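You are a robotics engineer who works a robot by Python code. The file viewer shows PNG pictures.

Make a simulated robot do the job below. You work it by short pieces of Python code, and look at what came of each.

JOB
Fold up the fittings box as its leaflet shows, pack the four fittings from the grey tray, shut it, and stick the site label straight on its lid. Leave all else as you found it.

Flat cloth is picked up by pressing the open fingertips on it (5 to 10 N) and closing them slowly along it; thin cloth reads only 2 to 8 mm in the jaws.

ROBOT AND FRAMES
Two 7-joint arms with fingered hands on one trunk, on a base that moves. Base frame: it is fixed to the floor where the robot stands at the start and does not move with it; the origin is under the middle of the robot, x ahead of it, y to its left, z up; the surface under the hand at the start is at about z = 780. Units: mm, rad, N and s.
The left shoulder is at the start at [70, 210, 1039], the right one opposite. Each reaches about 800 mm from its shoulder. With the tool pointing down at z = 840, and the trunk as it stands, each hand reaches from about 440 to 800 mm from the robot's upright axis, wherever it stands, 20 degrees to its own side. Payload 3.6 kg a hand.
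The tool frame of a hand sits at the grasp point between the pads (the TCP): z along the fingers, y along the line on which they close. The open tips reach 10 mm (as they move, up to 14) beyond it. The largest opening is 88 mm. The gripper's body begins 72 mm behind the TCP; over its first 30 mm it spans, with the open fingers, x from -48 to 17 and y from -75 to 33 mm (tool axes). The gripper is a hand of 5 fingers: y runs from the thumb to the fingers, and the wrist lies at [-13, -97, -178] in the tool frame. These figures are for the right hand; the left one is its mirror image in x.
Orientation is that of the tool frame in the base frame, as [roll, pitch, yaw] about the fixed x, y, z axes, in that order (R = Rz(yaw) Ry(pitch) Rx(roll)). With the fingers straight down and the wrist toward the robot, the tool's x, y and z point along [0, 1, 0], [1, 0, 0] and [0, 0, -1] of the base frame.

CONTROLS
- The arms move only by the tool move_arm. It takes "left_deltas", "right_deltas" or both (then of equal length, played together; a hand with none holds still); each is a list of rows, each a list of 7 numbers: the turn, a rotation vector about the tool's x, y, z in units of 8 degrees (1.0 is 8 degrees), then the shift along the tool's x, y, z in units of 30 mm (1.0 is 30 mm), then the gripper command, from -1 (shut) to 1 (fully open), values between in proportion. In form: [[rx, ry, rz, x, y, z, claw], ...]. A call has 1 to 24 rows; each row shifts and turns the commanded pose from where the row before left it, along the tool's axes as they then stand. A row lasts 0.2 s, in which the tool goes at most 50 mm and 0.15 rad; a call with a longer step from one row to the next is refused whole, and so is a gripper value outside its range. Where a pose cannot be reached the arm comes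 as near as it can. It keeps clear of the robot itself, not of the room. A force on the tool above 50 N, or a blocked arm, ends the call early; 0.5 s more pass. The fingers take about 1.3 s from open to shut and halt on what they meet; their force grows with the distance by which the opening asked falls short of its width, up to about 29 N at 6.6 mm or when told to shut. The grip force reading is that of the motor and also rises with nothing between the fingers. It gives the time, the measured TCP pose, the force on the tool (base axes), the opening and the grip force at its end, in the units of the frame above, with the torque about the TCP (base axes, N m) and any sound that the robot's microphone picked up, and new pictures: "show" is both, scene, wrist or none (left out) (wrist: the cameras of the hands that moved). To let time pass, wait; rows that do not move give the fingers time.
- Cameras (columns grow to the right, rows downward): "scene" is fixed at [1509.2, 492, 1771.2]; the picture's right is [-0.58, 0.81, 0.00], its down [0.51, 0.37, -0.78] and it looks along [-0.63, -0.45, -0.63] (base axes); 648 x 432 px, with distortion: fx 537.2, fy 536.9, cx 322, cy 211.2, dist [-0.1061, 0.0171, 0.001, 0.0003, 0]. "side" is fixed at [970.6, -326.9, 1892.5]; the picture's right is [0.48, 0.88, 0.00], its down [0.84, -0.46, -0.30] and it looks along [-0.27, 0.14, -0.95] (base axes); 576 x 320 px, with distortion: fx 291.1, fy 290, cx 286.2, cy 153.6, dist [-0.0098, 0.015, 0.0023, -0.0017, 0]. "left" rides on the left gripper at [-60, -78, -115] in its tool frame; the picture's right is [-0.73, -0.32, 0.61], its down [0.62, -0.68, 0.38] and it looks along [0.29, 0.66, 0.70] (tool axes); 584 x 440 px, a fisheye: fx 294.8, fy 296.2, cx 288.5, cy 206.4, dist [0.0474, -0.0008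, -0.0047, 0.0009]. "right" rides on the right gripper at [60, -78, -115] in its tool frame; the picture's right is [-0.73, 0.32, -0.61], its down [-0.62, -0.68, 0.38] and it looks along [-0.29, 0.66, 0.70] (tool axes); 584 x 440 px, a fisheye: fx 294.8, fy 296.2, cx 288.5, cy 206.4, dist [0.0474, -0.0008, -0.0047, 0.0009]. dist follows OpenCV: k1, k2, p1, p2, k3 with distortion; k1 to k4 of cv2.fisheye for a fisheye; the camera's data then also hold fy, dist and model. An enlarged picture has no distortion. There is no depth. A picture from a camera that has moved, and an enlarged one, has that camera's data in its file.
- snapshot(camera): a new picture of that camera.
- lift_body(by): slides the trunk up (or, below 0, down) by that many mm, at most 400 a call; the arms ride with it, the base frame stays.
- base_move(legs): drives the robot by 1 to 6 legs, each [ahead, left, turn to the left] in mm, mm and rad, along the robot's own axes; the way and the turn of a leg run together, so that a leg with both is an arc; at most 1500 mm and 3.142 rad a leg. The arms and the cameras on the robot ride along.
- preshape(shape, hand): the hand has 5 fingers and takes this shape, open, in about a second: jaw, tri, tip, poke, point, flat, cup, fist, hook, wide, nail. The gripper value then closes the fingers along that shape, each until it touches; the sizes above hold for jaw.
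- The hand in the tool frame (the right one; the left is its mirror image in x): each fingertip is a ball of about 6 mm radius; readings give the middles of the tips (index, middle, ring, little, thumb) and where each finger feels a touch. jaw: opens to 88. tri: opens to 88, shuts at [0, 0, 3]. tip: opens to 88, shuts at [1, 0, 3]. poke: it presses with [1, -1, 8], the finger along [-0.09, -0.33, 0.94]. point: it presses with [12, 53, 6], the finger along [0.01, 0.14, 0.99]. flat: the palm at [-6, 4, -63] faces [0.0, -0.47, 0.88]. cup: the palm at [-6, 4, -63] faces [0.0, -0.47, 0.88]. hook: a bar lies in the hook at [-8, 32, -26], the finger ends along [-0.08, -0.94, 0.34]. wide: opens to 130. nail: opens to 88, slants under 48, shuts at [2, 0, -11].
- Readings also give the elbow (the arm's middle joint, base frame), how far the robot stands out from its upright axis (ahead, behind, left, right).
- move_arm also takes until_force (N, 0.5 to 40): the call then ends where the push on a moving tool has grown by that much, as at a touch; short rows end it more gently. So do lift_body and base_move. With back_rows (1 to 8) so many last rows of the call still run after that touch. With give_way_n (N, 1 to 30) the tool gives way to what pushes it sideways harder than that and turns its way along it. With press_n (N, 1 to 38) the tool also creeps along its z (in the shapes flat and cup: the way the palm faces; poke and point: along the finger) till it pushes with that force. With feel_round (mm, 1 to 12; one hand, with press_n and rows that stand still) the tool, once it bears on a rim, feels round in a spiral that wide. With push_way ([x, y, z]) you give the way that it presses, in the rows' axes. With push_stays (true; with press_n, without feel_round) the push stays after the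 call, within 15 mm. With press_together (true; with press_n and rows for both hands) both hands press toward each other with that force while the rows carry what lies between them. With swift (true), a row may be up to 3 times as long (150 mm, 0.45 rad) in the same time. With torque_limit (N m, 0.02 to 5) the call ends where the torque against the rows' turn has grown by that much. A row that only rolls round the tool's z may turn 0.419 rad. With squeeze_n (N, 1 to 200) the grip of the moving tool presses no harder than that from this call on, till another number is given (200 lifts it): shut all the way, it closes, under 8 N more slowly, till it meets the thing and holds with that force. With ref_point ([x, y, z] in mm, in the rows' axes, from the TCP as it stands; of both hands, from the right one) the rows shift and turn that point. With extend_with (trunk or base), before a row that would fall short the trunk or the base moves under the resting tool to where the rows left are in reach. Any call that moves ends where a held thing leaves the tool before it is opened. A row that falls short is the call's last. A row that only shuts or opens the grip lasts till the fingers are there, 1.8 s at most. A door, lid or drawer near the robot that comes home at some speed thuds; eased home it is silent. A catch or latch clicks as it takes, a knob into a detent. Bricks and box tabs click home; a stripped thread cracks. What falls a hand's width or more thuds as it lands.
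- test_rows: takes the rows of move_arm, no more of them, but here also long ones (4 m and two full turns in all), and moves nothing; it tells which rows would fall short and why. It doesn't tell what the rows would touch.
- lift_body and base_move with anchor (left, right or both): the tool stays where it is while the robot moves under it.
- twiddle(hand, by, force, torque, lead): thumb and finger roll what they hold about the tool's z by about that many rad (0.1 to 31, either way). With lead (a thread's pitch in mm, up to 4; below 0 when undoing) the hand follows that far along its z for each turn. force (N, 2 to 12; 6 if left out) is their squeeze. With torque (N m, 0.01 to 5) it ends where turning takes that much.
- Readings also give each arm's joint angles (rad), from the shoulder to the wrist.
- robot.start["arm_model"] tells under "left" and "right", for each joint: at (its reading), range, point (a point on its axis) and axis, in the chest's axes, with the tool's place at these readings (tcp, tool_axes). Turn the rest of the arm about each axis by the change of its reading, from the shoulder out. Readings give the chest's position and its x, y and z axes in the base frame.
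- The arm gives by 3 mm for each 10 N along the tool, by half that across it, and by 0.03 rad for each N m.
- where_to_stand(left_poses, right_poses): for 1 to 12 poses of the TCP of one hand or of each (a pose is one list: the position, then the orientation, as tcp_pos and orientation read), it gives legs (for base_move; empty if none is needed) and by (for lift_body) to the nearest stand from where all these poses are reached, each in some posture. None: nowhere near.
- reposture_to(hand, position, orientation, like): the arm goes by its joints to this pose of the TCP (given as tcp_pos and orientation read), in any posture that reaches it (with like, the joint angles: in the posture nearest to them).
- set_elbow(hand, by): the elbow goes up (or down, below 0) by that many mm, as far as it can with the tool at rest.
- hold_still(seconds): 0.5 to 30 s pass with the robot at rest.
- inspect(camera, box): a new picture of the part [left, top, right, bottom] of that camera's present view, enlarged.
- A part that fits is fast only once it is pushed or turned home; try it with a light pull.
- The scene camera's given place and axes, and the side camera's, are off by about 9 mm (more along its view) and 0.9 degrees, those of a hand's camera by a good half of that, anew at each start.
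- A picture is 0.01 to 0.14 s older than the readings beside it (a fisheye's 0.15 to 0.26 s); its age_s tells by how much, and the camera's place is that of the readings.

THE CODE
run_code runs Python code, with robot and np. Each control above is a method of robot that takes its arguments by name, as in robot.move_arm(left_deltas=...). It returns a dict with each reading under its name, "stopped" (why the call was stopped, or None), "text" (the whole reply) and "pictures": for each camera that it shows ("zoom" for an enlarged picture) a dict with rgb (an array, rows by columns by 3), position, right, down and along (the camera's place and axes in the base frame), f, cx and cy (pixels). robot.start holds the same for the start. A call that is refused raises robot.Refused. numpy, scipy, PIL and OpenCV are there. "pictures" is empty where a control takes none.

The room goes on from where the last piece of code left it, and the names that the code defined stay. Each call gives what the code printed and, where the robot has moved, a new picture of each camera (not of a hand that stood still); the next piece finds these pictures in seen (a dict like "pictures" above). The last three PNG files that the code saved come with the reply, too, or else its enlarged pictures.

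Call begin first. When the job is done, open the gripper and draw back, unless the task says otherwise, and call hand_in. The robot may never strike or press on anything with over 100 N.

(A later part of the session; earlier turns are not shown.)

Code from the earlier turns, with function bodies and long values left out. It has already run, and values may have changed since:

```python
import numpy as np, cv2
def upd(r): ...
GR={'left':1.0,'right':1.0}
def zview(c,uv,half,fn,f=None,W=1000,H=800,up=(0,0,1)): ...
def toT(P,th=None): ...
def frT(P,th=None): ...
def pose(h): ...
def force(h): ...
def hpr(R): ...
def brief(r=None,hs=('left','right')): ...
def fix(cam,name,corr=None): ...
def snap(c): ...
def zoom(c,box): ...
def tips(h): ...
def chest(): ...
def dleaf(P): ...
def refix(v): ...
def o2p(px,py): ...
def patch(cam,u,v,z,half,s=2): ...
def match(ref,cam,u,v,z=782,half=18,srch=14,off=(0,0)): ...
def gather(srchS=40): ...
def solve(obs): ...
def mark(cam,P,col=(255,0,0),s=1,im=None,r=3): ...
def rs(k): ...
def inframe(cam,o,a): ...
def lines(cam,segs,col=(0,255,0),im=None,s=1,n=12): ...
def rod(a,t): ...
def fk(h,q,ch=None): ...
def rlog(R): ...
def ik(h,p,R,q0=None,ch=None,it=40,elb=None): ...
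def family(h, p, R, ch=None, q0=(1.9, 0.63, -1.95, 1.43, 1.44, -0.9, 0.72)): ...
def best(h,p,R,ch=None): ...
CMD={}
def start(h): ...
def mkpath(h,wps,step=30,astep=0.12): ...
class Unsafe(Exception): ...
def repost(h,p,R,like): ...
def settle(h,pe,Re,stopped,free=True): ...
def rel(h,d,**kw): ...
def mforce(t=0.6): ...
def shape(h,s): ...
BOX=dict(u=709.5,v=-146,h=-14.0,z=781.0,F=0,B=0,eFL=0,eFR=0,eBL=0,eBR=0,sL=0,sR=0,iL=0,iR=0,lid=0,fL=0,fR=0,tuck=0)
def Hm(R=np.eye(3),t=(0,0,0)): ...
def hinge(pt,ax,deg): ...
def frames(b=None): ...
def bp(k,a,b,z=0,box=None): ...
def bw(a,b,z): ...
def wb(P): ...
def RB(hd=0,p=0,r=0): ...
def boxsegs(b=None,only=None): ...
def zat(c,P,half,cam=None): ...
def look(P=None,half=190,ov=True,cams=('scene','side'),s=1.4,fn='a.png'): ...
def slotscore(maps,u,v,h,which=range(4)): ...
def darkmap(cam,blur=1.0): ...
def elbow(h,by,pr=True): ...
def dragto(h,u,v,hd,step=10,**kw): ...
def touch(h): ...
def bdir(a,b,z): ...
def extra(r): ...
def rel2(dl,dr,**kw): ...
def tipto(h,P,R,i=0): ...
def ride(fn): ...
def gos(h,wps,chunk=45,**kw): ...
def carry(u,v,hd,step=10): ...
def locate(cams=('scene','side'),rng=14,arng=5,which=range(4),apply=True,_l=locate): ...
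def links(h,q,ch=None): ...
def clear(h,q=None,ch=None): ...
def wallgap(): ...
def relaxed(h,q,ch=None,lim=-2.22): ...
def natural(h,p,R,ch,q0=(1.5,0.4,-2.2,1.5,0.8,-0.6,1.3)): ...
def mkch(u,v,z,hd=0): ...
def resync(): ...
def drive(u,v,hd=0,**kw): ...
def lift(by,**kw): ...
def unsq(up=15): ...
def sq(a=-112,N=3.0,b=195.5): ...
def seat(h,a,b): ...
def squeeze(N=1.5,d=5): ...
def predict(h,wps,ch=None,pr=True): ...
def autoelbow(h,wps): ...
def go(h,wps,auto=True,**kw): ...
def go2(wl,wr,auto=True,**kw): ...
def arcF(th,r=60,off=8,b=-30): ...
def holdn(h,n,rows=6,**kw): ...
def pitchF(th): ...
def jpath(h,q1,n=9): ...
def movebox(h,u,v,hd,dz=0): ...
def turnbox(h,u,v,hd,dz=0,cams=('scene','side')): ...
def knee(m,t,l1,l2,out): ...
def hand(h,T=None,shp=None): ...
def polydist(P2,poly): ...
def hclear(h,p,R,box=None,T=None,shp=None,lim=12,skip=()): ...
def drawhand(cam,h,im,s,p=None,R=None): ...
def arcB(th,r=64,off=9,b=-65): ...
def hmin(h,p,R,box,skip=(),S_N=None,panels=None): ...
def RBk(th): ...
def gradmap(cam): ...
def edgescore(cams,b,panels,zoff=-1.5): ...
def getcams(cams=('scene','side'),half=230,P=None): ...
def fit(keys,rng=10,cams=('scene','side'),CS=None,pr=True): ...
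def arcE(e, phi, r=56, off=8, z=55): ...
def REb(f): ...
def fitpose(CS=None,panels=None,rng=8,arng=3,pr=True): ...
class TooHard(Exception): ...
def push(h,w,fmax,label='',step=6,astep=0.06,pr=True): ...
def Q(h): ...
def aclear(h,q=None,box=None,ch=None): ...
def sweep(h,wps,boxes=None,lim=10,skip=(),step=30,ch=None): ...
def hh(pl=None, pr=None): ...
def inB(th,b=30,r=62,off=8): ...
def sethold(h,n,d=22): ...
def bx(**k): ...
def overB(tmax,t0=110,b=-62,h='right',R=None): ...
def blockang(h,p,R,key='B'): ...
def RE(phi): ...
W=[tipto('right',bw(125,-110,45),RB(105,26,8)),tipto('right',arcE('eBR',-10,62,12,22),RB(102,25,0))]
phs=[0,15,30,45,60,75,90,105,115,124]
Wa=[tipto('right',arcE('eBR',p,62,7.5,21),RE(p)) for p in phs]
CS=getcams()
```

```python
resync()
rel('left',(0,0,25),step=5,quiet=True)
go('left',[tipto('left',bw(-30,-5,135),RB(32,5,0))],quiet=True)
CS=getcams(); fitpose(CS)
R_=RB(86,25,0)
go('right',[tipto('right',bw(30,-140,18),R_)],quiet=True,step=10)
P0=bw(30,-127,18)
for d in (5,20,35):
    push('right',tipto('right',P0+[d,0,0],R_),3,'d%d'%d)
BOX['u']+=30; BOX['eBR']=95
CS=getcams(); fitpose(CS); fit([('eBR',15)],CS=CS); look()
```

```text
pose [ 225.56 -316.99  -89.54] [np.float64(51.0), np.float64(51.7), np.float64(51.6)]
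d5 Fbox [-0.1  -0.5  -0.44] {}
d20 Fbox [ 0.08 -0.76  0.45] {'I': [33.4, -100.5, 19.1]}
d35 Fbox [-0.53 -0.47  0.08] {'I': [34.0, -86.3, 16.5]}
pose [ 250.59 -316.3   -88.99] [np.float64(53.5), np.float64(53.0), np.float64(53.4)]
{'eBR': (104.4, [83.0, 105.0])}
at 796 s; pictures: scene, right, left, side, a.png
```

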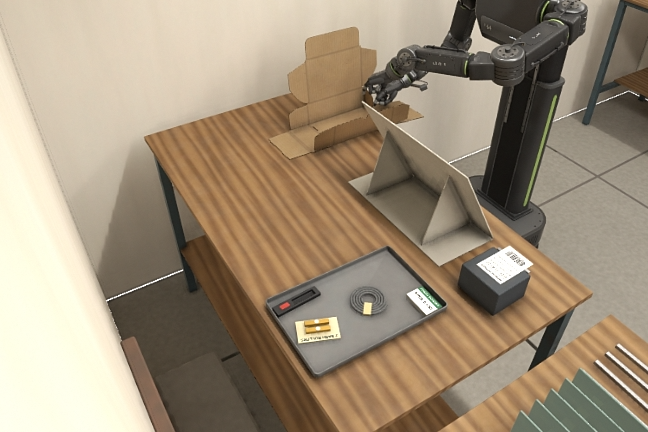

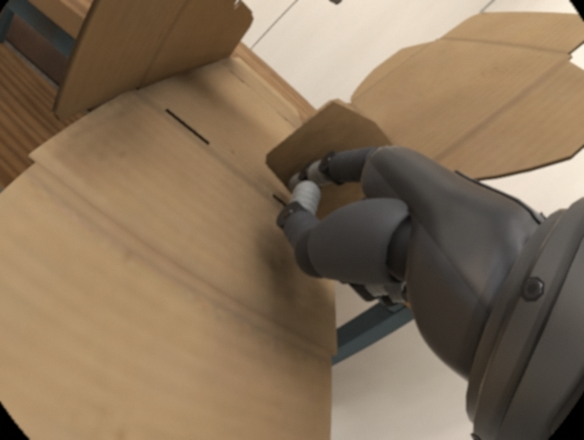

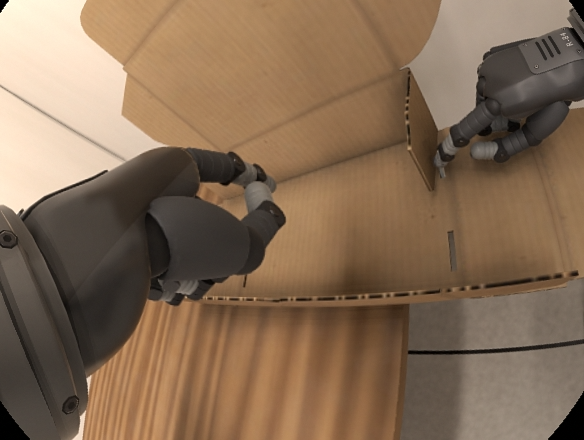

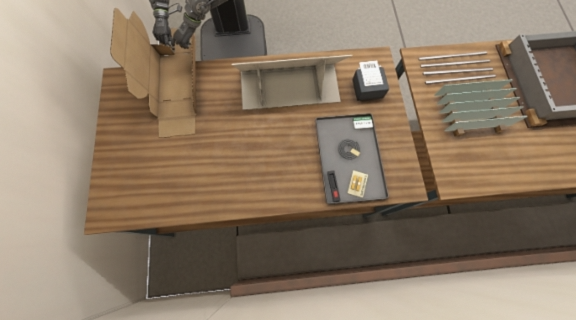

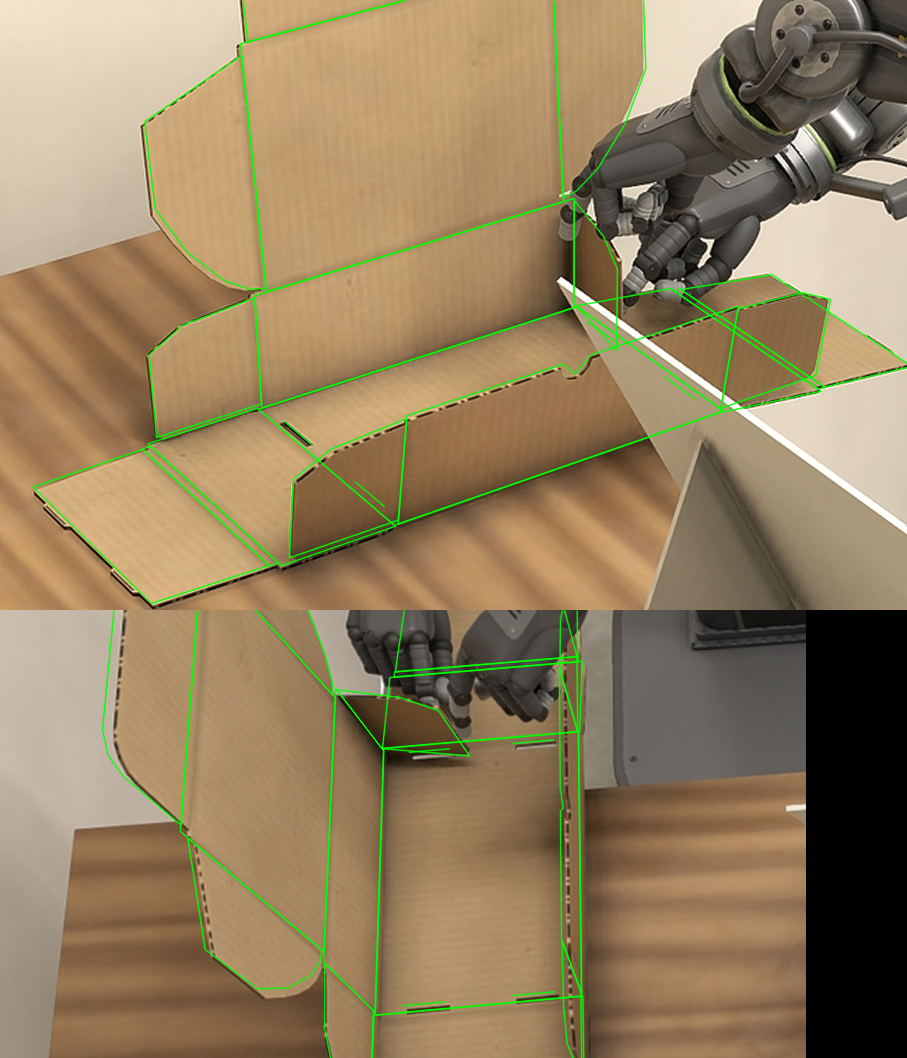

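```python
go('left',[tipto('left',bw(-150,-60,135),RB(40,12,0))],quiet=True)
for d in (55,73):
    push('right',tipto('right',P0+[d,0,0],R_),3,'d%d'%d)
go('right',[tipto('right',P0+[45,0,3],R_)],quiet=True,step=8)
BOX['u']+=38; BOX['eBR']=90
CS=getcams(); fitpose(CS); fit([('eBR',15),'B','F'],CS=CS); look()
```

```text
d55 Fbox [ 0.21 -0.17  0.16] {'I': [33.3, -91.5, 16.8]}
d73 Fbox [ 0.05 -0.18 -0.38] {'I': [32.4, -71.6, 18.3]}
pose [ 290.2  -316.89  -87.43] [np.float64(55.0), np.float64(55.0), np.float64(54.6)]
{'eBR': (83.3, [82.0, 87.0]), 'B': (87.3, [88.0, 87.0]), 'F': (83.2, [84.0, 75.0])}
at 803 s; pictures: scene, right, left, side, a.png
```

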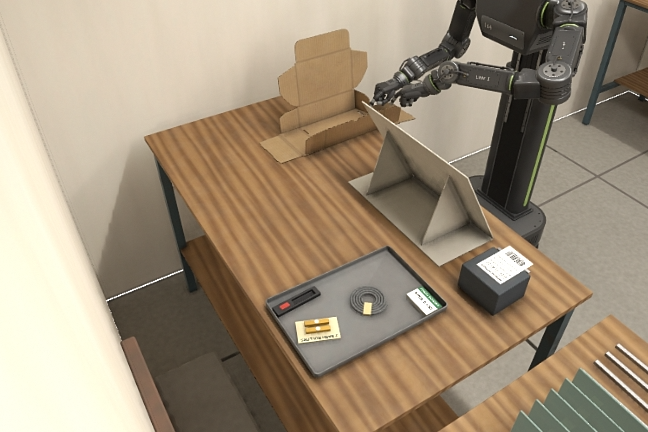

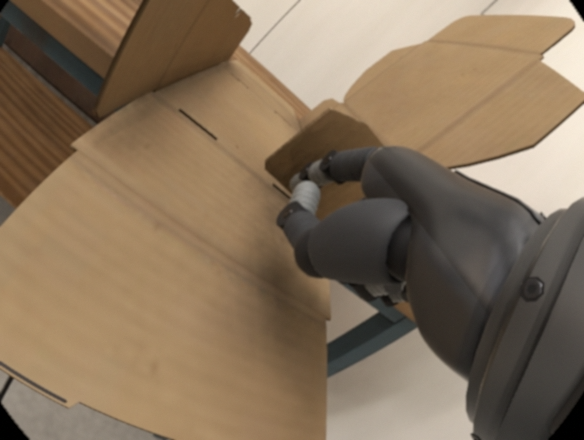

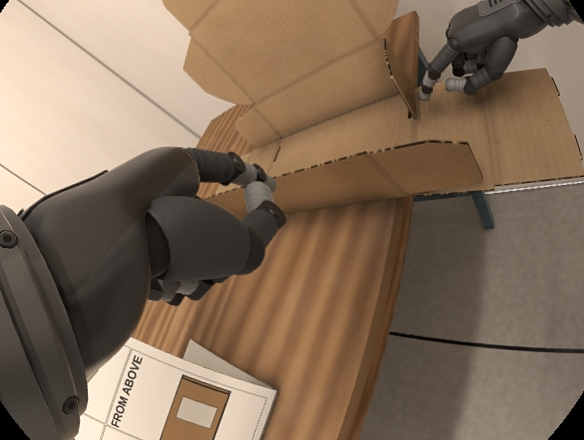

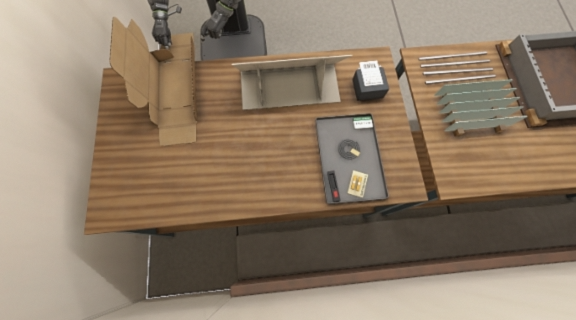

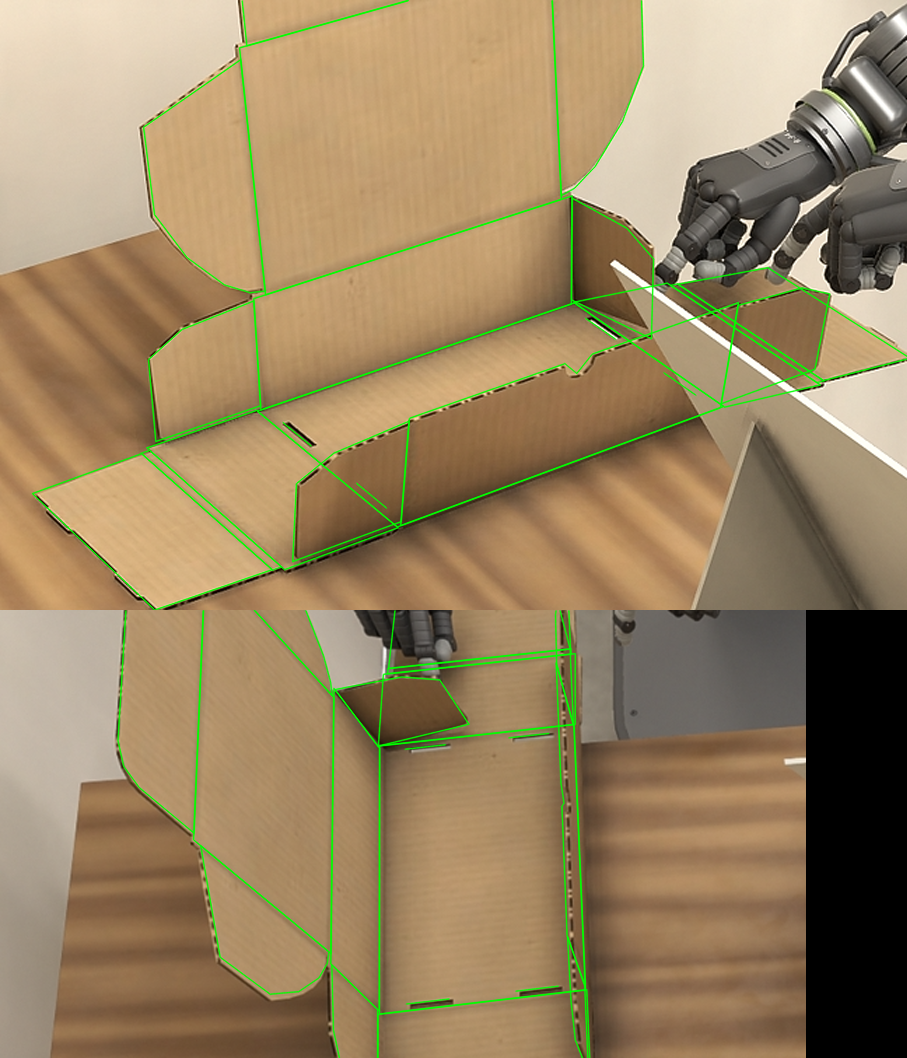

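```python
Rh=RB(88,-6,0)
WR=[tipto('right',bw(20,-165,60),RB(88,20,0)),tipto('right',bw(10,-140,125),RB(88,8,0)),tipto('right',bw(8,-25,125),RB(88,-2,0)),tipto('right',bw(8,-15,20),Rh)]
sweep('right',WR,lim=14)
hp=tipto('right',bw(8,-15,6),Rh)
Rf=RB(40,25,0)
ths=[70,84,100,112,124]
WL=[tipto('left',arcF(t,62,8,-35),Rf) for t in ths]
sweep('left',WL,boxes=[{'F':max(t,83)} for t in ths],lim=12)
b=dict(BOX); b['F']=124
print([hh(w,hp) for w in WL], hclear('right',*hp,box=b,lim=25))
```

```text
0 [-0.28, 0.52, -0.22, 2.22, -0.07, -0.91, 0.6] e0.000 [341, 153, 191] (139, 'iR') {}
1 [0.17, 0.73, -0.4, 2.3, 0.29, -1.41, 0.72] e0.001 [344, 110, 218] (124, 'fR') {}
2 [0.73, 0.66, -0.71, 1.76, 0.58, -1.41, 0.68] e0.000 [297, 102, 217] (59, 'fR') {}
3 [0.66, 0.57, -0.78, 1.49, 0.53, -1.21, 0.62] e0.000 [271, 140, 118] (6, 'fR') {}
0 [0.97, 0.43, -1.48, 1.35, 0.56, -0.26, 0.55] e0.000 [93, 538, 83] (162, 'eFR') {}
1 [0.97, 0.39, -1.46, 1.35, 0.55, -0.29, 0.56] e0.001 [104, 524, 88] (152, 'eFR') {'Id/F': -1, 'Im/F': 4}
2 [0.96, 0.35, -1.45, 1.32, 0.53, -0.31, 0.56] e0.000 [117, 506, 89] (156, 'eFR') {'Id/F': -1, 'Im/F': 8}
3 [0.96, 0.31, -1.44, 1.29, 0.52, -0.32, 0.57] e0.001 [122, 493, 87] (159, 'eFR') {'Id/F': -1, 'Im/F': 10}
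4 [0.95, 0.26, -1.43, 1.24, 0.5, -0.31, 0.57] e0.000 [126, 481, 82] (159, 'eFR') {'Id/F': -1}
[(102, 'Id', 'Td'), (89, 'Id', 'Td'), (74, 'Id', 'Td'), (61, 'Id', 'Td'), (48, 'Id', 'Td')] {'Id/bot': 0, 'Id/table': 3, 'Im/bot': 16, 'Lp/B': 18, 'Lm/B': 18, 'palm/lid': 19, 'Lp/lid': 19, 'Mm/bot': 21, 'Mp/bot': 21, 'palm/B': 21, 'wrist/fR': 21, 'Td/bot': 24, 'Rp/bot': 25, 'Rm/bot': 25}
at 803 s; pictures: none, as the robot has not moved
```

```python
Rh=RB(80,0,0)
WR=[tipto('right',bw(20,-165,60),RB(88,20,0)),tipto('right',bw(0,-135,110),RB(84,14,0)),tipto('right',bw(0,-20,105),RB(80,8,0)),tipto('right',bw(0,-5,20),Rh)]
hp=tipto('right',bw(0,-5,6),Rh)
for (u,v,z) in [(-345,-135,1260),(-320,-135,1290)]:
    ch=mkch(u,v,z); print(u,v,z)
    sweep('right',WR,lim=14,ch=ch)
    sweep('left',WL,boxes=[{'F':max(t,83)} for t in ths],lim=6,ch=ch)
print([hh(w,hp) for w in WL], hclear('right',*hp,box=b,lim=25))
```

```text
-345 -135 1260
0 [-0.37, 0.46, -0.24, 2.04, -0.21, -0.67, 0.66] e0.000 [341, 172, 191] (139, 'iR') {}
1 [-0.17, 0.41, -0.3, 2.16, -0.12, -1.08, 0.6] e0.000 [324, 173, 213] (131, 'fR') {}
2 [0.25, 0.28, -0.34, 1.74, -0.03, -1.2, 0.54] e0.000 [276, 195, 179] (71, 'fR') {}
3 [0.34, 0.23, -0.37, 1.4, 0.03, -1.07, 0.51] e0.000 [243, 230, 107] (44, 'fR') {}
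0 [0.82, 0.35, -1.44, 1.19, 0.37, -0.13, 0.61] e0.000 [93, 538, 83] (162, 'eFR') {}
1 [0.82, 0.32, -1.43, 1.19, 0.36, -0.16, 0.61] e0.001 [104, 524, 88] (152, 'eFR') {'Id/F': -1, 'Im/F': 4}
2 [0.82, 0.28, -1.42, 1.16, 0.35, -0.18, 0.61] e0.000 [117, 506, 89] (156, 'eFR') {'Id/F': -1}
3 [0.81, 0.24, -1.41, 1.12, 0.34, -0.18, 0.61] e0.000 [122, 493, 87] (159, 'eFR') {'Id/F': -1}
4 [0.81, 0.19, -1.41, 1.06, 0.33, -0.17, 0.61] e0.000 [126, 481, 82] (159, 'eFR') {'Id/F': -1}
-320 -135 1290
0 [-0.45, 0.42, -0.22, 1.98, -0.31, -0.55, 0.7] e0.000 [341, 182, 191] (139, 'iR') {}
1 [-0.28, 0.4, -0.29, 2.14, -0.19, -0.97, 0.63] e0.000 [324, 181, 213] (131, 'fR') {}
2 [0.15, 0.28, -0.34, 1.76, -0.07, -1.13, 0.56] e0.000 [276, 197, 179] (73, 'fR') {}
3 [0.26, 0.23, -0.37, 1.41, -0.01, -1.0, 0.53] e0.000 [243, 230, 107] (45, 'fR') {}
0 [0.7, 0.35, -1.38, 1.18, 0.18, -0.12, 0.69] e0.000 [93, 538, 83] (162, 'eFR') {}
1 [0.71, 0.32, -1.37, 1.18, 0.18, -0.14, 0.69] e0.001 [104, 524, 88] (152, 'eFR') {'Id/F': -1, 'Im/F': 4}
2 [0.71, 0.27, -1.36, 1.15, 0.17, -0.16, 0.69] e0.000 [117, 506, 89] (156, 'eFR') {'Id/F': -1}
3 [0.71, 0.23, -1.36, 1.11, 0.17, -0.16, 0.68] e0.000 [122, 493, 87] (159, 'eFR') {'Id/F': -1}
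4 [0.7, 0.18, -1.35, 1.06, 0.15, -0.15, 0.68] e0.000 [126, 481, 82] (159, 'eFR') {'Id/F': -1}
[(77, 'Ip', 'cam'), (67, 'Ip', 'cam'), (53, 'palm', 'cam'), (45, 'palm', 'cam'), (37, 'Id', 'Td')] {'Id/bot': 0, 'Id/table': 3, 'Tb/F': 9, 'Tp/F': 12, 'Im/bot': 16, 'Mm/bot': 19, 'Mp/bot': 19, 'Tp/bot': 22, 'Rp/bot': 22, 'Td/bot': 22, 'Rm/bot': 22}
at 803 s; pictures: none, as the robot has not moved
```

```python
go('right',[WR[0]],quiet=True)
lift(72,anchor='both'); drive(-345,-135,0,anchor='both'); resync()
Rh=RB(82,-2,0)
WR=[tipto('right',bw(0,-135,110),RB(84,14,0)),tipto('right',bw(5,-20,105),RB(82,8,0)),tipto('right',bw(8,-8,20),Rh)]
sweep('right',WR,lim=14)
go('right',WR,quiet=True); sethold('right',19); print(Q('right'))
Rf=RB(38,17,0)
W=[tipto('left',bw(-135,-38,90),Rf),tipto('left',arcF(68,62,8,-35),Rf)]
sweep('left',W); go('left',W,quiet=True); print(Q('left'),hh())
```

```text
chest [-360.82 -136.03 1257.4 ] None {'leaf': 142, 'wall': 585, 'table': 205} {'leaf': 348, 'wall': 172, 'table': 211} 197
base T [-342.83 -136.25] hd -0.0 None {'leaf': 144, 'wall': 584, 'table': 206} {'leaf': 349, 'wall': 173, 'table': 212} 197
0 [-0.17, 0.4, -0.29, 2.17, -0.12, -1.09, 0.58] e0.000 [324, 175, 213] (131, 'fR') {}
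1 [0.25, 0.3, -0.33, 1.76, 0.02, -1.19, 0.5] e0.000 [283, 194, 179] (63, 'fR') {}
2 [0.35, 0.26, -0.36, 1.41, 0.1, -1.1, 0.45] e0.000 [256, 221, 111] (31, 'fR') {}
holder right [ 8.1  -8.86  3.8 ] {'I': [7.1, -7.5, -0.0]} True
right [ 229.01 -332.85  785.8 ] hpr [-5.44  0.32  0.4 ] F [-7.3  -0.79 19.  ] w 0.1 gf 0.0 elb [-153. -407.  980.]
[0.32, 0.23, -0.33, 1.37, 0.06, -1.0, 0.44]
0 [1.06, 0.47, -1.64, 1.38, 0.76, -0.28, 0.47] e0.000 [95, 568, 137] (207, 'F') {}
1 [1.0, 0.35, -1.65, 1.2, 0.74, -0.22, 0.46] e0.000 [93, 543, 102] (167, 'F') {}
[1.0, 0.35, -1.64, 1.2, 0.74, -0.22, 0.44] (94, 'Ip', 'cam')
at 815 s; pictures: scene, right, left, side
```

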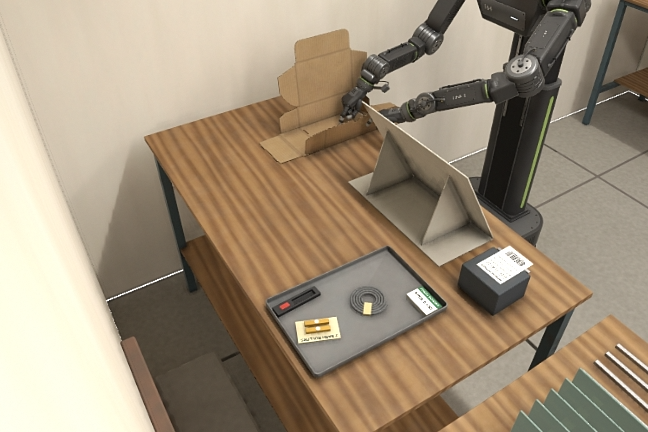

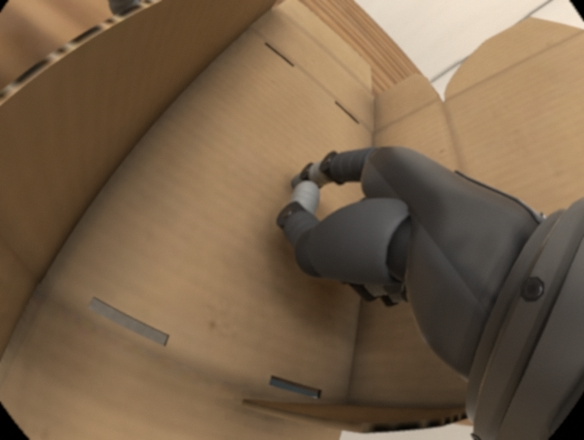

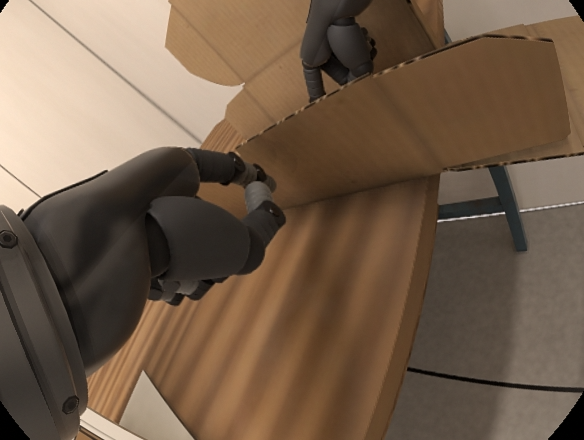

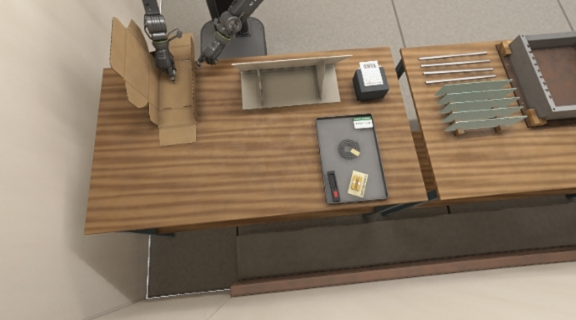

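```python
def relieve(h,n,k=0.3,it=2):
    for i in range(it):
        f=force(h); 
        if np.hypot(f[0],f[1])<1.5: break
        d=np.array([f[0],f[1],0])*k
        p,R=pose(h); dl=R.T@d/30/2; way=(R.T@np.array([0,0,-1.0])).tolist()
        rows=[[0,0,0,*dl.tolist(),GR[h]]]*2+[[0,0,0,0,0,0,GR[h]]]*4
        upd(robot.move_arm(**{h+'_deltas':rows},press_n=n,push_stays=True,push_way=way)); CMD[h]=pose(h)
        print('relieve',force(h),wb(tips(h)[0]))
print(GR, type(CMD), {k:(None if v is None else np.round(v[0],1)) for k,v in CMD.items()})
relieve('right',19)
for t in (84,98,110,119,126):
    push('left',tipto('left',arcF(t,62,8,-35),Rf),9,'F%d'%t)
go('left',[tipto('left',arcF(t,62,8,-35),Rf) for t in (110,95,80,68)],quiet=True,step=8)
BOX['F']=88; CS=getcams(); fitpose(CS); fit(['F'],CS=CS); look(); print(force('right'))
```

```text
{'left': 1, 'right': 1.0} <class 'dict'> {'right': array([ 229. , -332.9,  785.8]), 'left': array([ 227.9, -162.9,  821.6])}
relieve [-4.25 -0.   19.3 ] [ 8.53 -6.95  4.67]
relieve [-0.96  0.45 18.1 ] [ 7.24 -5.89  3.46]
F84 Fbox [-0.16 -0.2   0.12] {'I': [-88.0, -33.0, 55.1]}
F98 Fbox [-1.75  0.52 -0.17] {'I': [-72.1, -33.2, 57.6]}
F110 Fbox [-2.66  0.07  0.08] {'I': [-59.8, -35.0, 56.3]}
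F119 Fbox [-3.05  0.11  0.37] {'I': [-48.7, -32.3, 56.3]}
F126 Fbox [-2.77  1.07  1.07] {'I': [-43.8, -32.5, 52.2]}
pose [ 290.41 -317.29  -87.6 ] [np.float64(46.9), np.float64(46.5), np.float64(45.3)]
{'F': (92.5, [94.0, 78.0])}
[ 4.11 -0.17 19.  ]
at 829 s; pictures: scene, right, left, side, a.png
```

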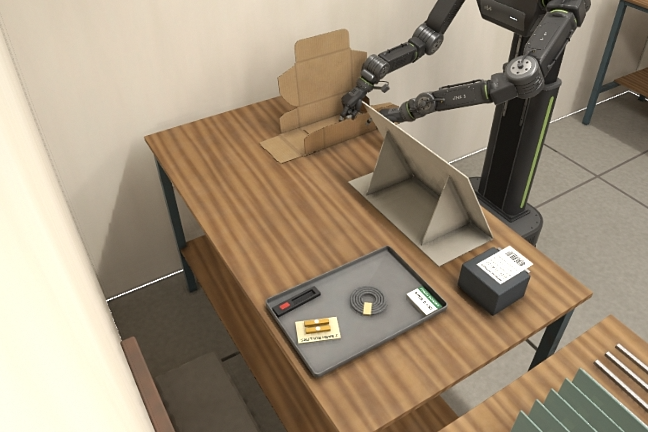

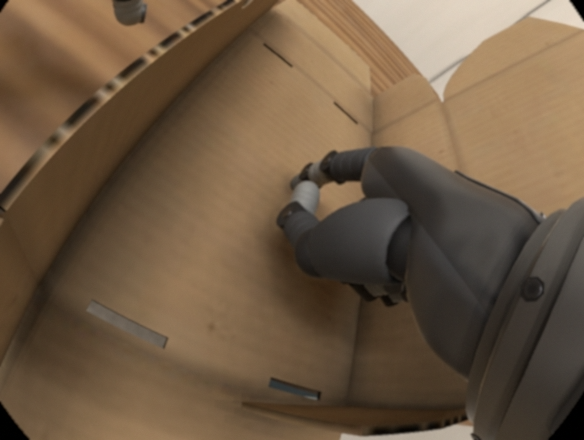

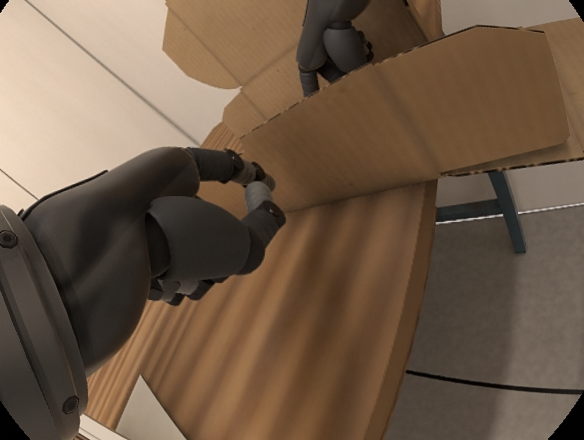

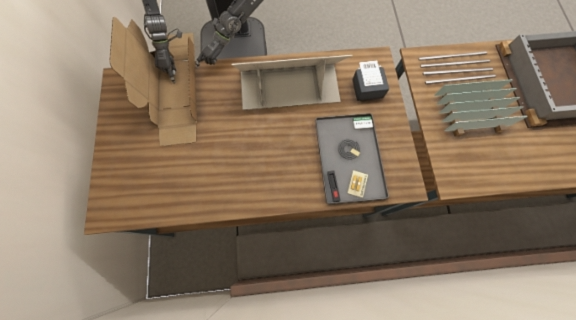

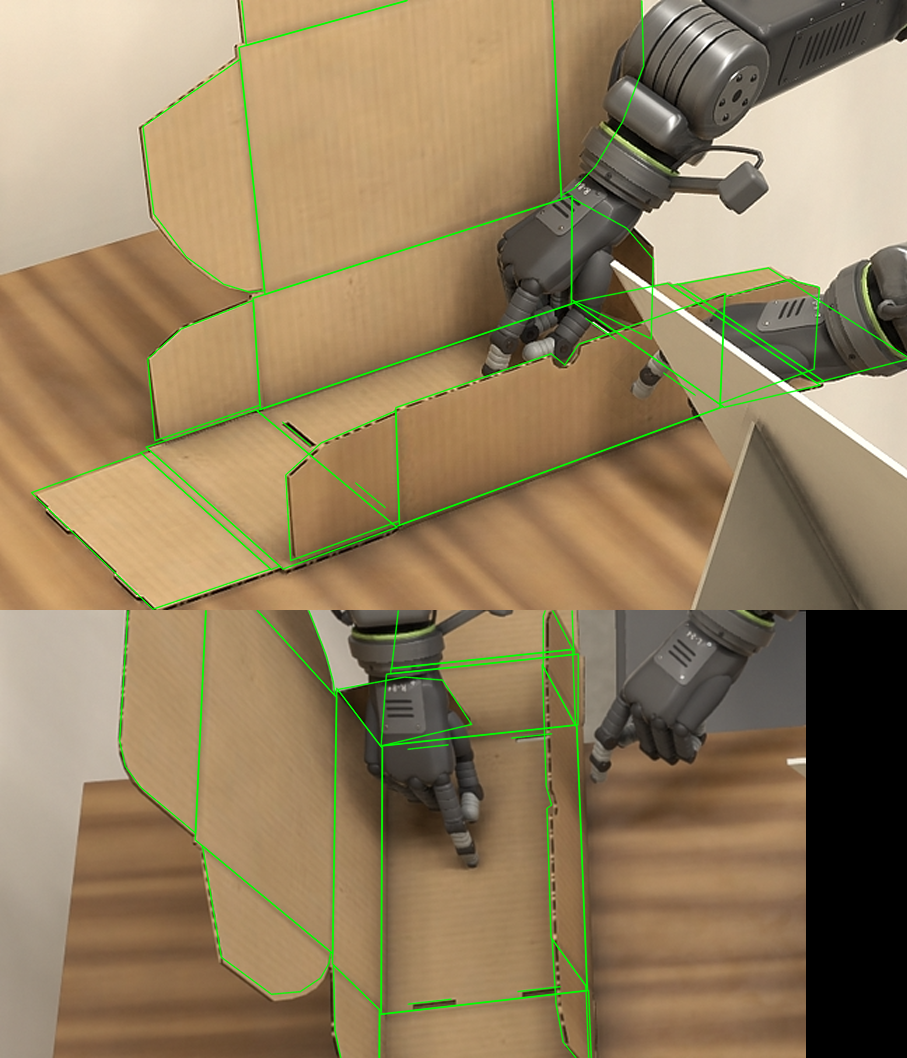

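```python
def REl(phi): return RB(np.interp(phi,[0,60,90,125],[72,84,92,102]),26,0)
W=[tipto('left',bw(-125,-110,40),RB(55,22,0)),tipto('left',arcE('eFR',-10,62,12,22),RB(70,26,0))]
phs=[0,15,30,45,60,75,90,105,115,124]
Wa=[tipto('left',arcE('eFR',p,62,7.5,19),REl(p)) for p in phs]
sweep('left',W+Wa,boxes=[{}]*2+[{'eFR':p} for p in phs],lim=9)
print([hh(w,None) for w in W+Wa])
b=dict(BOX); b['eFR']=124; print(hclear('right',*pose('right'),box=b,lim=25))
```

```text
0 [0.33, 0.36, -1.02, 1.6, -0.14, -0.58, 0.73] e0.000 [113, 543, 100] (168, 'eFR') {}
1 [-0.08, 0.09, -0.84, 1.61, -0.85, -0.65, 1.0] e0.000 [173, 491, 147] (157, 'iR') {}
2 [-0.1, 0.01, -0.84, 1.56, -0.95, -0.66, 1.05] e0.000 [239, 470, 197] (145, 'iR') {'Id/eFR': 0, 'Im/eFR': 3, 'Ip/eFR': 9}
3 [-0.1, -0.07, -0.83, 1.49, -1.06, -0.7, 1.11] e0.000 [253, 444, 199] (135, 'iR') {'Id/eFR': 0, 'Im/eFR': 5}
4 [-0.09, -0.15, -0.83, 1.4, -1.15, -0.74, 1.18] e0.000 [263, 420, 197] (125, 'iR') {'Id/eFR': 0, 'Im/eFR': 6}
5 [-0.06, -0.23, -0.83, 1.3, -1.23, -0.78, 1.26] e0.000 [271, 397, 191] (117, 'iR') {'Id/eFR': 0, 'Im/eFR': 7}
6 [-0.01, -0.3, -0.82, 1.19, -1.29, -0.82, 1.34] e0.000 [275, 377, 182] (111, 'iR') {'Id/eFR': -1, 'Im/eFR': 7}
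7 [0.06, -0.38, -0.8, 1.05, -1.35, -0.88, 1.44] e0.000 [276, 358, 170] (105, 'iR') {'Id/eFR': -1, 'Im/eFR': 7}
8 [0.2, -0.4, -0.91, 0.89, -1.24, -1.01, 1.57] e0.000 [274, 343, 157] (99, 'iR') {'Id/eFR': -1, 'Im/eFR': 7}
9 [0.47, -0.4, -1.31, 0.7, -0.8, -1.22, 1.78] e0.001 [270, 332, 143] (93, 'iR') {'Id/eFR': -1, 'Im/eFR': 6}
10 [0.6, -0.4, -1.57, 0.67, -0.5, -1.3, 1.9] e0.023 [262, 333, 137] (94, 'iR') {'Id/eFR': -1, 'Im/eFR': 6, 'Td/eBR': 9}
11 [0.67, -0.4, -1.68, 0.64, -0.35, -1.34, 1.95] e0.064 [242, 343, 127] (90, 'iR') {'Id/eFR': -1, 'Im/eFR': 5, 'Td/eBR': 9}
[(67, 'Ip', 'cam'), (79, 'Ip', 'cam'), (77, 'Ip', 'cam'), (73, 'Ip', 'cam'), (69, 'Ip', 'cam'), (66, 'Ip', 'cam'), (55, 'wrist', 'fore'), (34, 'wrist', 'fore'), (18, 'wrist', 'fore'), (6, 'wrist', 'fore'), (-1, 'wrist', 'fore'), (-7, 'wrist', 'fore')]
{'Id/bot': -1, 'Tb/eFR': -1, 'Tp/eFR': 1, 'Id/table': 2, 'Im/bot': 15, 'Mm/bot': 17, 'Mp/bot': 17, 'Td/eFR': 18, 'ring/eBR': 19, 'Rp/bot': 20, 'Td/bot': 20, 'Rm/bot': 20, 'Tp/bot': 21, 'Lp/B': 23, 'Lm/B': 23, 'palm/B': 24, 'palm/lid': 24, 'Lp/lid': 24, 'Tb/eBR': 24}
at 829 s; pictures: none, as the robot has not moved
```

```python
def REl(phi): return RB(np.interp(phi,[0,60,90,125],[70,80,85,92]),30,0)
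W=[tipto('left',bw(-125,-110,40),RB(55,22,0)),tipto('left',arcE('eFR',-10,62,12,22),RB(68,28,0))]
Wa=[tipto('left',arcE('eFR',p,62,7.5,20),REl(p)) for p in phs]
ch=mkch(-320,-200,1257)
hp=tipto('right',bw(15,55,6),RB(88,-6,0))
sweep('right',[tipto('right',bw(10,0,25),RB(84,-2,0)),tipto('right',bw(15,55,20),RB(88,-6,0))],ch=ch)
sweep('left',W+Wa,boxes=[{}]*2+[{'eFR':p} for p in phs],lim=9,ch=ch)
print([hh(w,hp) for w in W+Wa])
print(hclear('right',*hp,box=b,lim=25))
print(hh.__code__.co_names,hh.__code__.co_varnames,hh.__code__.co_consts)
```

```text
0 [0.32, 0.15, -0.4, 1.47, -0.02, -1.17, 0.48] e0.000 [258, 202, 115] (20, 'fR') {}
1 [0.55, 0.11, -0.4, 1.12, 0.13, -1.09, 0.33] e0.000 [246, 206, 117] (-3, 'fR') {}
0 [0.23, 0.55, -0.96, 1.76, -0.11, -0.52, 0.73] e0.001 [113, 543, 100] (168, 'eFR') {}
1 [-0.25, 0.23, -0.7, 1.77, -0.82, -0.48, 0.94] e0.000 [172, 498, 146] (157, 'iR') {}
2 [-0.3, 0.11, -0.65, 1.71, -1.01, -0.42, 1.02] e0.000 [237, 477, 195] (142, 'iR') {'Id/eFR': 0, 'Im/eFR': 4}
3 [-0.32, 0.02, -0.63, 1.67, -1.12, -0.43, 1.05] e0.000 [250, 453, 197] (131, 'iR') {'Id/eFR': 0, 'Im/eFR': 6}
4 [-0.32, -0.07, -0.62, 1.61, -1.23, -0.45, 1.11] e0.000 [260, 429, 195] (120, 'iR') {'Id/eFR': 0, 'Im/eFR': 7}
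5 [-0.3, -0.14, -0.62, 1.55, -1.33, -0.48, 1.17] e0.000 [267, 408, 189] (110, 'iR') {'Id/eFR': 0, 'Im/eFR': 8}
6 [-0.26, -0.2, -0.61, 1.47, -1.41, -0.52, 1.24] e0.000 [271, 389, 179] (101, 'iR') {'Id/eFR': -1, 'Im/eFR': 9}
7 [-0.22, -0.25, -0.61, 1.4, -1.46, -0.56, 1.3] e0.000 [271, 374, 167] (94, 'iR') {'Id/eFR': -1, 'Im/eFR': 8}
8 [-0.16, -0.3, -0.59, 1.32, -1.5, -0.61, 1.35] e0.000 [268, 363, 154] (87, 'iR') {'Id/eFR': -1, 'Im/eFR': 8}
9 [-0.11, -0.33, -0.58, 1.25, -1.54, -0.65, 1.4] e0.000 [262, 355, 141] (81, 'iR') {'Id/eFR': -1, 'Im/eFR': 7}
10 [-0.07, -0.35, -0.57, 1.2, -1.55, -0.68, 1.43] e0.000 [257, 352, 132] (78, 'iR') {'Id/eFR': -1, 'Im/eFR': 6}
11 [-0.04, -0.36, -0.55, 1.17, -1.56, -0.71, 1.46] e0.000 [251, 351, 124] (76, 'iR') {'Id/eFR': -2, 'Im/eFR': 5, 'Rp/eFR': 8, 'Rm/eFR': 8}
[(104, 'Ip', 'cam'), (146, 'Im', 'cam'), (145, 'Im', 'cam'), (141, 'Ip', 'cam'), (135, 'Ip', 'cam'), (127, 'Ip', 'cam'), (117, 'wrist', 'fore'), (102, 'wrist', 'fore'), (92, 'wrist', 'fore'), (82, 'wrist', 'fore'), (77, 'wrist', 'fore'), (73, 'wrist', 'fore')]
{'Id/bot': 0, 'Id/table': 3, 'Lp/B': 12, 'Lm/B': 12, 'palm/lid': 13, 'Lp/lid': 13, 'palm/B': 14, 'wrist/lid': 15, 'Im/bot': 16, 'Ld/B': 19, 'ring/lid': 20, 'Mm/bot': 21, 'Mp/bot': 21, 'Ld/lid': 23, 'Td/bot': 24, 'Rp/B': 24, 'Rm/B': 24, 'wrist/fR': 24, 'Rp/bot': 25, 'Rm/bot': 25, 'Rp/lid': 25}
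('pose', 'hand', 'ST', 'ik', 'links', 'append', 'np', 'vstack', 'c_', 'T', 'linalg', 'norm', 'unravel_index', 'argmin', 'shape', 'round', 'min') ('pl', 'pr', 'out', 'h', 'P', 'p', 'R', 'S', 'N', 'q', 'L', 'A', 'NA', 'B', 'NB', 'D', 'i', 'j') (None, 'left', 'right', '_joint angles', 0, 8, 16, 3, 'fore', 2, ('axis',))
at 829 s; pictures: none, as the robot has not moved
```

```python
ch=mkch(-325,-172,1257)
Rh=RB(82,-3,0); hp=tipto('right',bw(3,45,6),Rh)
sweep('right',[tipto('right',bw(5,0,25),Rh),tipto('right',bw(3,45,20),Rh)],ch=ch)
print(min([hh(w,hp) for w in W+Wa]),hclear('right',*hp,box=b,lim=20))
sweep('left',[W[1],Wa[4],Wa[-1]],boxes=[{},{'eFR':60},{'eFR':124}],lim=3,ch=ch)
```

```text
0 [0.33, 0.17, -0.37, 1.46, 0.01, -1.18, 0.48] e0.000 [250, 222, 117] (31, 'fR') {}
1 [0.48, 0.12, -0.37, 1.2, 0.02, -1.08, 0.45] e0.000 [226, 229, 112] (25, 'fR') {}
(49, 'wrist', 'fore') {'Id/bot': 0, 'Id/table': 3, 'Im/bot': 16}
0 [-0.21, 0.16, -0.74, 1.72, -0.86, -0.51, 0.96] e0.001 [115, 498, 98] (157, 'iR') {}
1 [-0.19, -0.23, -0.68, 1.38, -1.43, -0.6, 1.31] e0.000 [237, 389, 179] (101, 'iR') {'Id/eFR': -1}
2 [0.04, -0.4, -0.61, 1.02, -1.56, -0.78, 1.54] e0.000 [251, 351, 124] (76, 'iR') {'Id/eFR': -2}
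at 829 s; pictures: none, as the robot has not moved
```

```python
resync(); rel('right',(0,0,22),step=5,quiet=True)
go('left',[W[0]],quiet=True)
drive(-325,-172,0,anchor='both'); resync()
go('right',[tipto('right',bw(3,45,20),Rh)],quiet=True); sethold('right',12); relieve('right',12,it=1)
CS=getcams(); fitpose(CS)
Wa=[tipto('left',arcE('eFR',p,62,7.5,20),REl(p)) for p in phs]
go('left',[W[1]],quiet=True,step=18)
for p,w in list(zip(phs,Wa))[:7]:
    push('left',w,4,'e%d'%p)
for p in (102,112,122):
    push('left',tipto('left',arcE('eFR',p,62,7.5,18),REl(p)),4,'e%d'%p)
print(Q('left'))
go('left',[tipto('left',arcE('eFR',p,62,7.5,20),REl(p)) for p in (105,90,75,60)],quiet=True,step=10); print(touch('left'))
BOX['eFR']=88; BOX['F']=88; CS=getcams(); fit(['F',('eFR',20),'B','eBR'],CS=CS); look()
```

```text
base T [-326.52 -171.57] hd 0.4 None {'leaf': 148, 'wall': 547, 'table': 130} {'leaf': 254, 'wall': 219, 'table': 105} 247
holder right [ 0.91 44.62  5.08] {'I': [2.0, 44.3, -0.1]} True
right [ 282.67 -324.04  788.5 ] hpr [-5.48 -1.7   0.34] F [-4.88 -0.82 12.2 ] w 0.1 gf 0.0 elb [ -85. -425. 1006.]
relieve [-2.15 -1.81 12.1 ] [ 1.46 46.6   4.47]
pose [ 271.97 -316.84  -87.81] [np.float64(51.9), np.float64(51.9), np.float64(51.9)]
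e0 Fbox [-0.39 -0.18 -0.26] {}
e15 Fbox [-0.8   0.1  -0.43] {'I': [-66.6, -174.9, 15.9]}
e30 Fbox [-0.83 -0.14 -0.06] {'I': [-50.2, -172.6, 17.1]}
e45 Fbox [-0.52 -0.69 -0.1 ] {'I': [-35.3, -164.2, 16.8]}
e60 Fbox [-0.41 -0.44  0.35] {'I': [-23.6, -151.7, 18.0]}
e75 Fbox [-0.37 -0.77 -0.17] {'I': [-17.3, -138.8, 17.9]}
e90 Fbox [-0.35 -0.6   0.13] {'I': [-17.3, -121.5, 16.7]}
e102 Fbox [ 0.2 -0.6  0.5] {'I': [-18.5, -106.6, 16.8]}
e112 Fbox [ 0.15 -0.57  0.03] {'I': [-20.8, -94.9, 17.8]}
e122 Fbox [ 0.62 -0.46  0.47] {'I': [-27.3, -85.0, 17.9]}
[0.44, -0.13, -1.46, 1.07, -0.79, -1.28, 1.77]
{}
{'F': (89.2, [89.0, 88.0]), 'eFR': (87.5, [87.0, 89.0]), 'B': (87.3, [88.0, 87.0]), 'eBR': (87.7, [86.0, 89.0])}
at 863 s; pictures: scene, right, left, side, a.png
```

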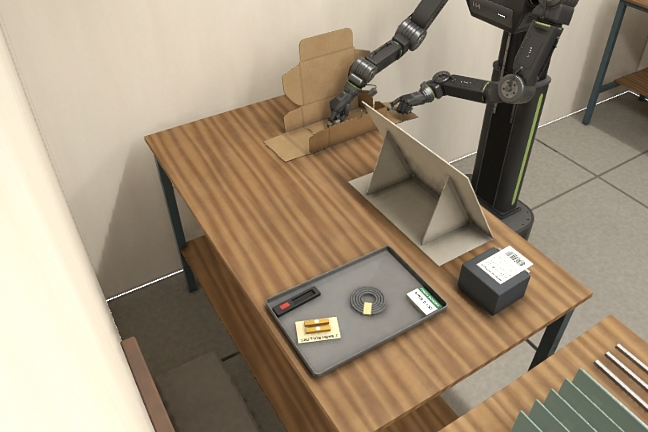

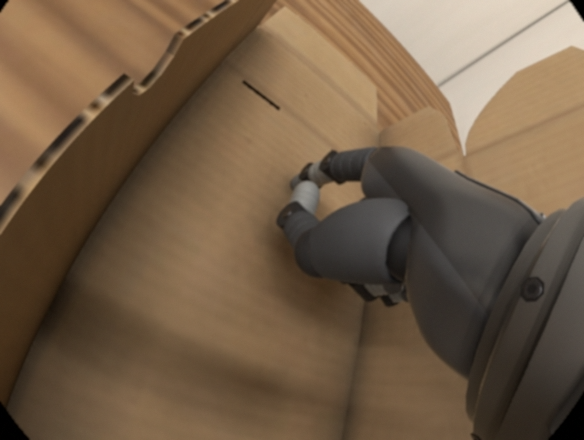

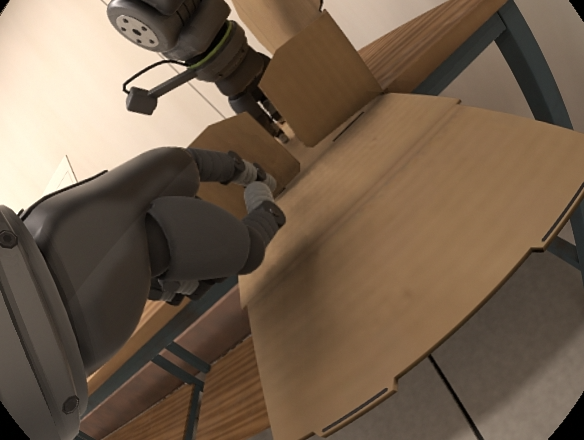

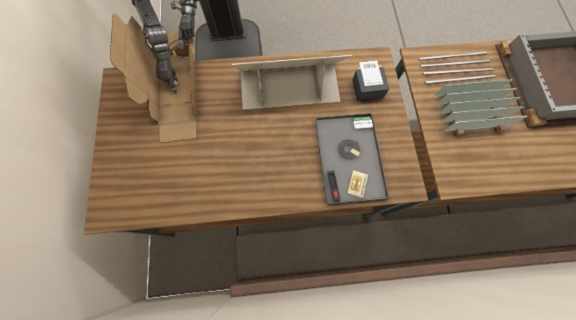

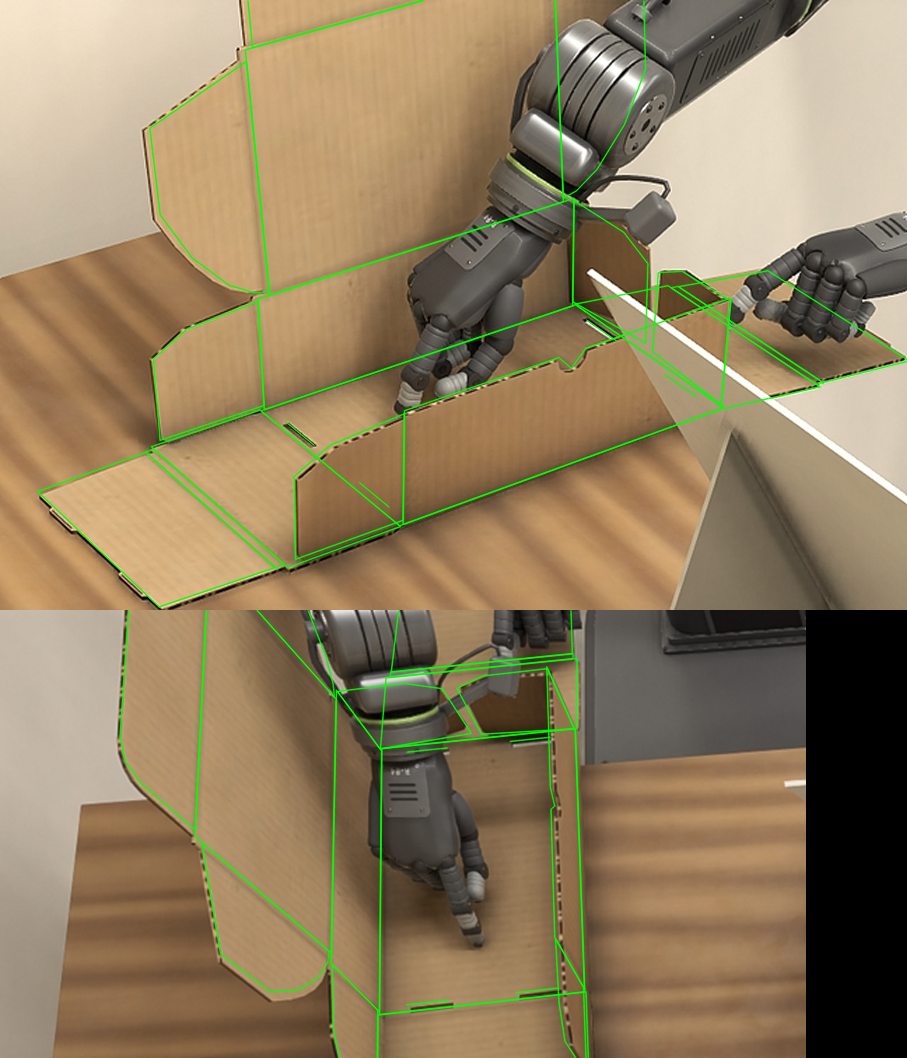

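```python
import io,contextlib
def unhold(h,up=22):
    with contextlib.redirect_stdout(io.StringIO()):
        for n in (6,2.5):
            holdn(h,n,rows=5); relieve(h,n,it=1) 
    f=force(h); resync()
    rel(h,(0,0,3),step=0.7,quiet=True); rel(h,(0,0,up-3),step=6,quiet=True); print('unhold',f)
go('left',[tipto('left',bw(-45,-200,45),REl(40)),tipto('left',bw(-140,-170,100),RB(50,20,0))],quiet=True)
unhold('right')
CS=getcams(); fitpose(CS)
b=dict(BOX); b.update(sR=90,iR=180); print('ridge',wb(bp('rR',0,-201.5,0,b)),wb(bp('rR',0,-207.5,0,b)),wb(bp('iR',0,-284.5,0,b)))
b.update(sR=90,iR=90); print('ridge',wb(bp('rR',0,-201.5,0,b)),wb(bp('rR',0,-207.5,0,b)),wb(bp('iR',0,-284.5,0,b)))
print(Q('left'),Q('right'))
```

```text
unhold [-0.69 -0.41  2.9 ]
pose [ 271.51 -317.32  -87.53] [np.float64(53.4), np.float64(53.5), np.float64(53.3)]
ridge [  -0.  -122.5   79. ] [   0.  -116.5   79. ] [   0.  -116.5    2. ]
ridge [  -0.  -122.5   79. ] [  -0.   -118.26   83.24] [ -0.   -41.26  83.24]
[0.56, 0.78, -1.44, 2.12, -0.21, -0.79, 1.12] [0.51, 0.21, -0.51, 1.24, 0.11, -1.09, 0.56]
at 872 s; pictures: scene, right, left, side, 1228_zoom.png, 1230_zoom.png
```

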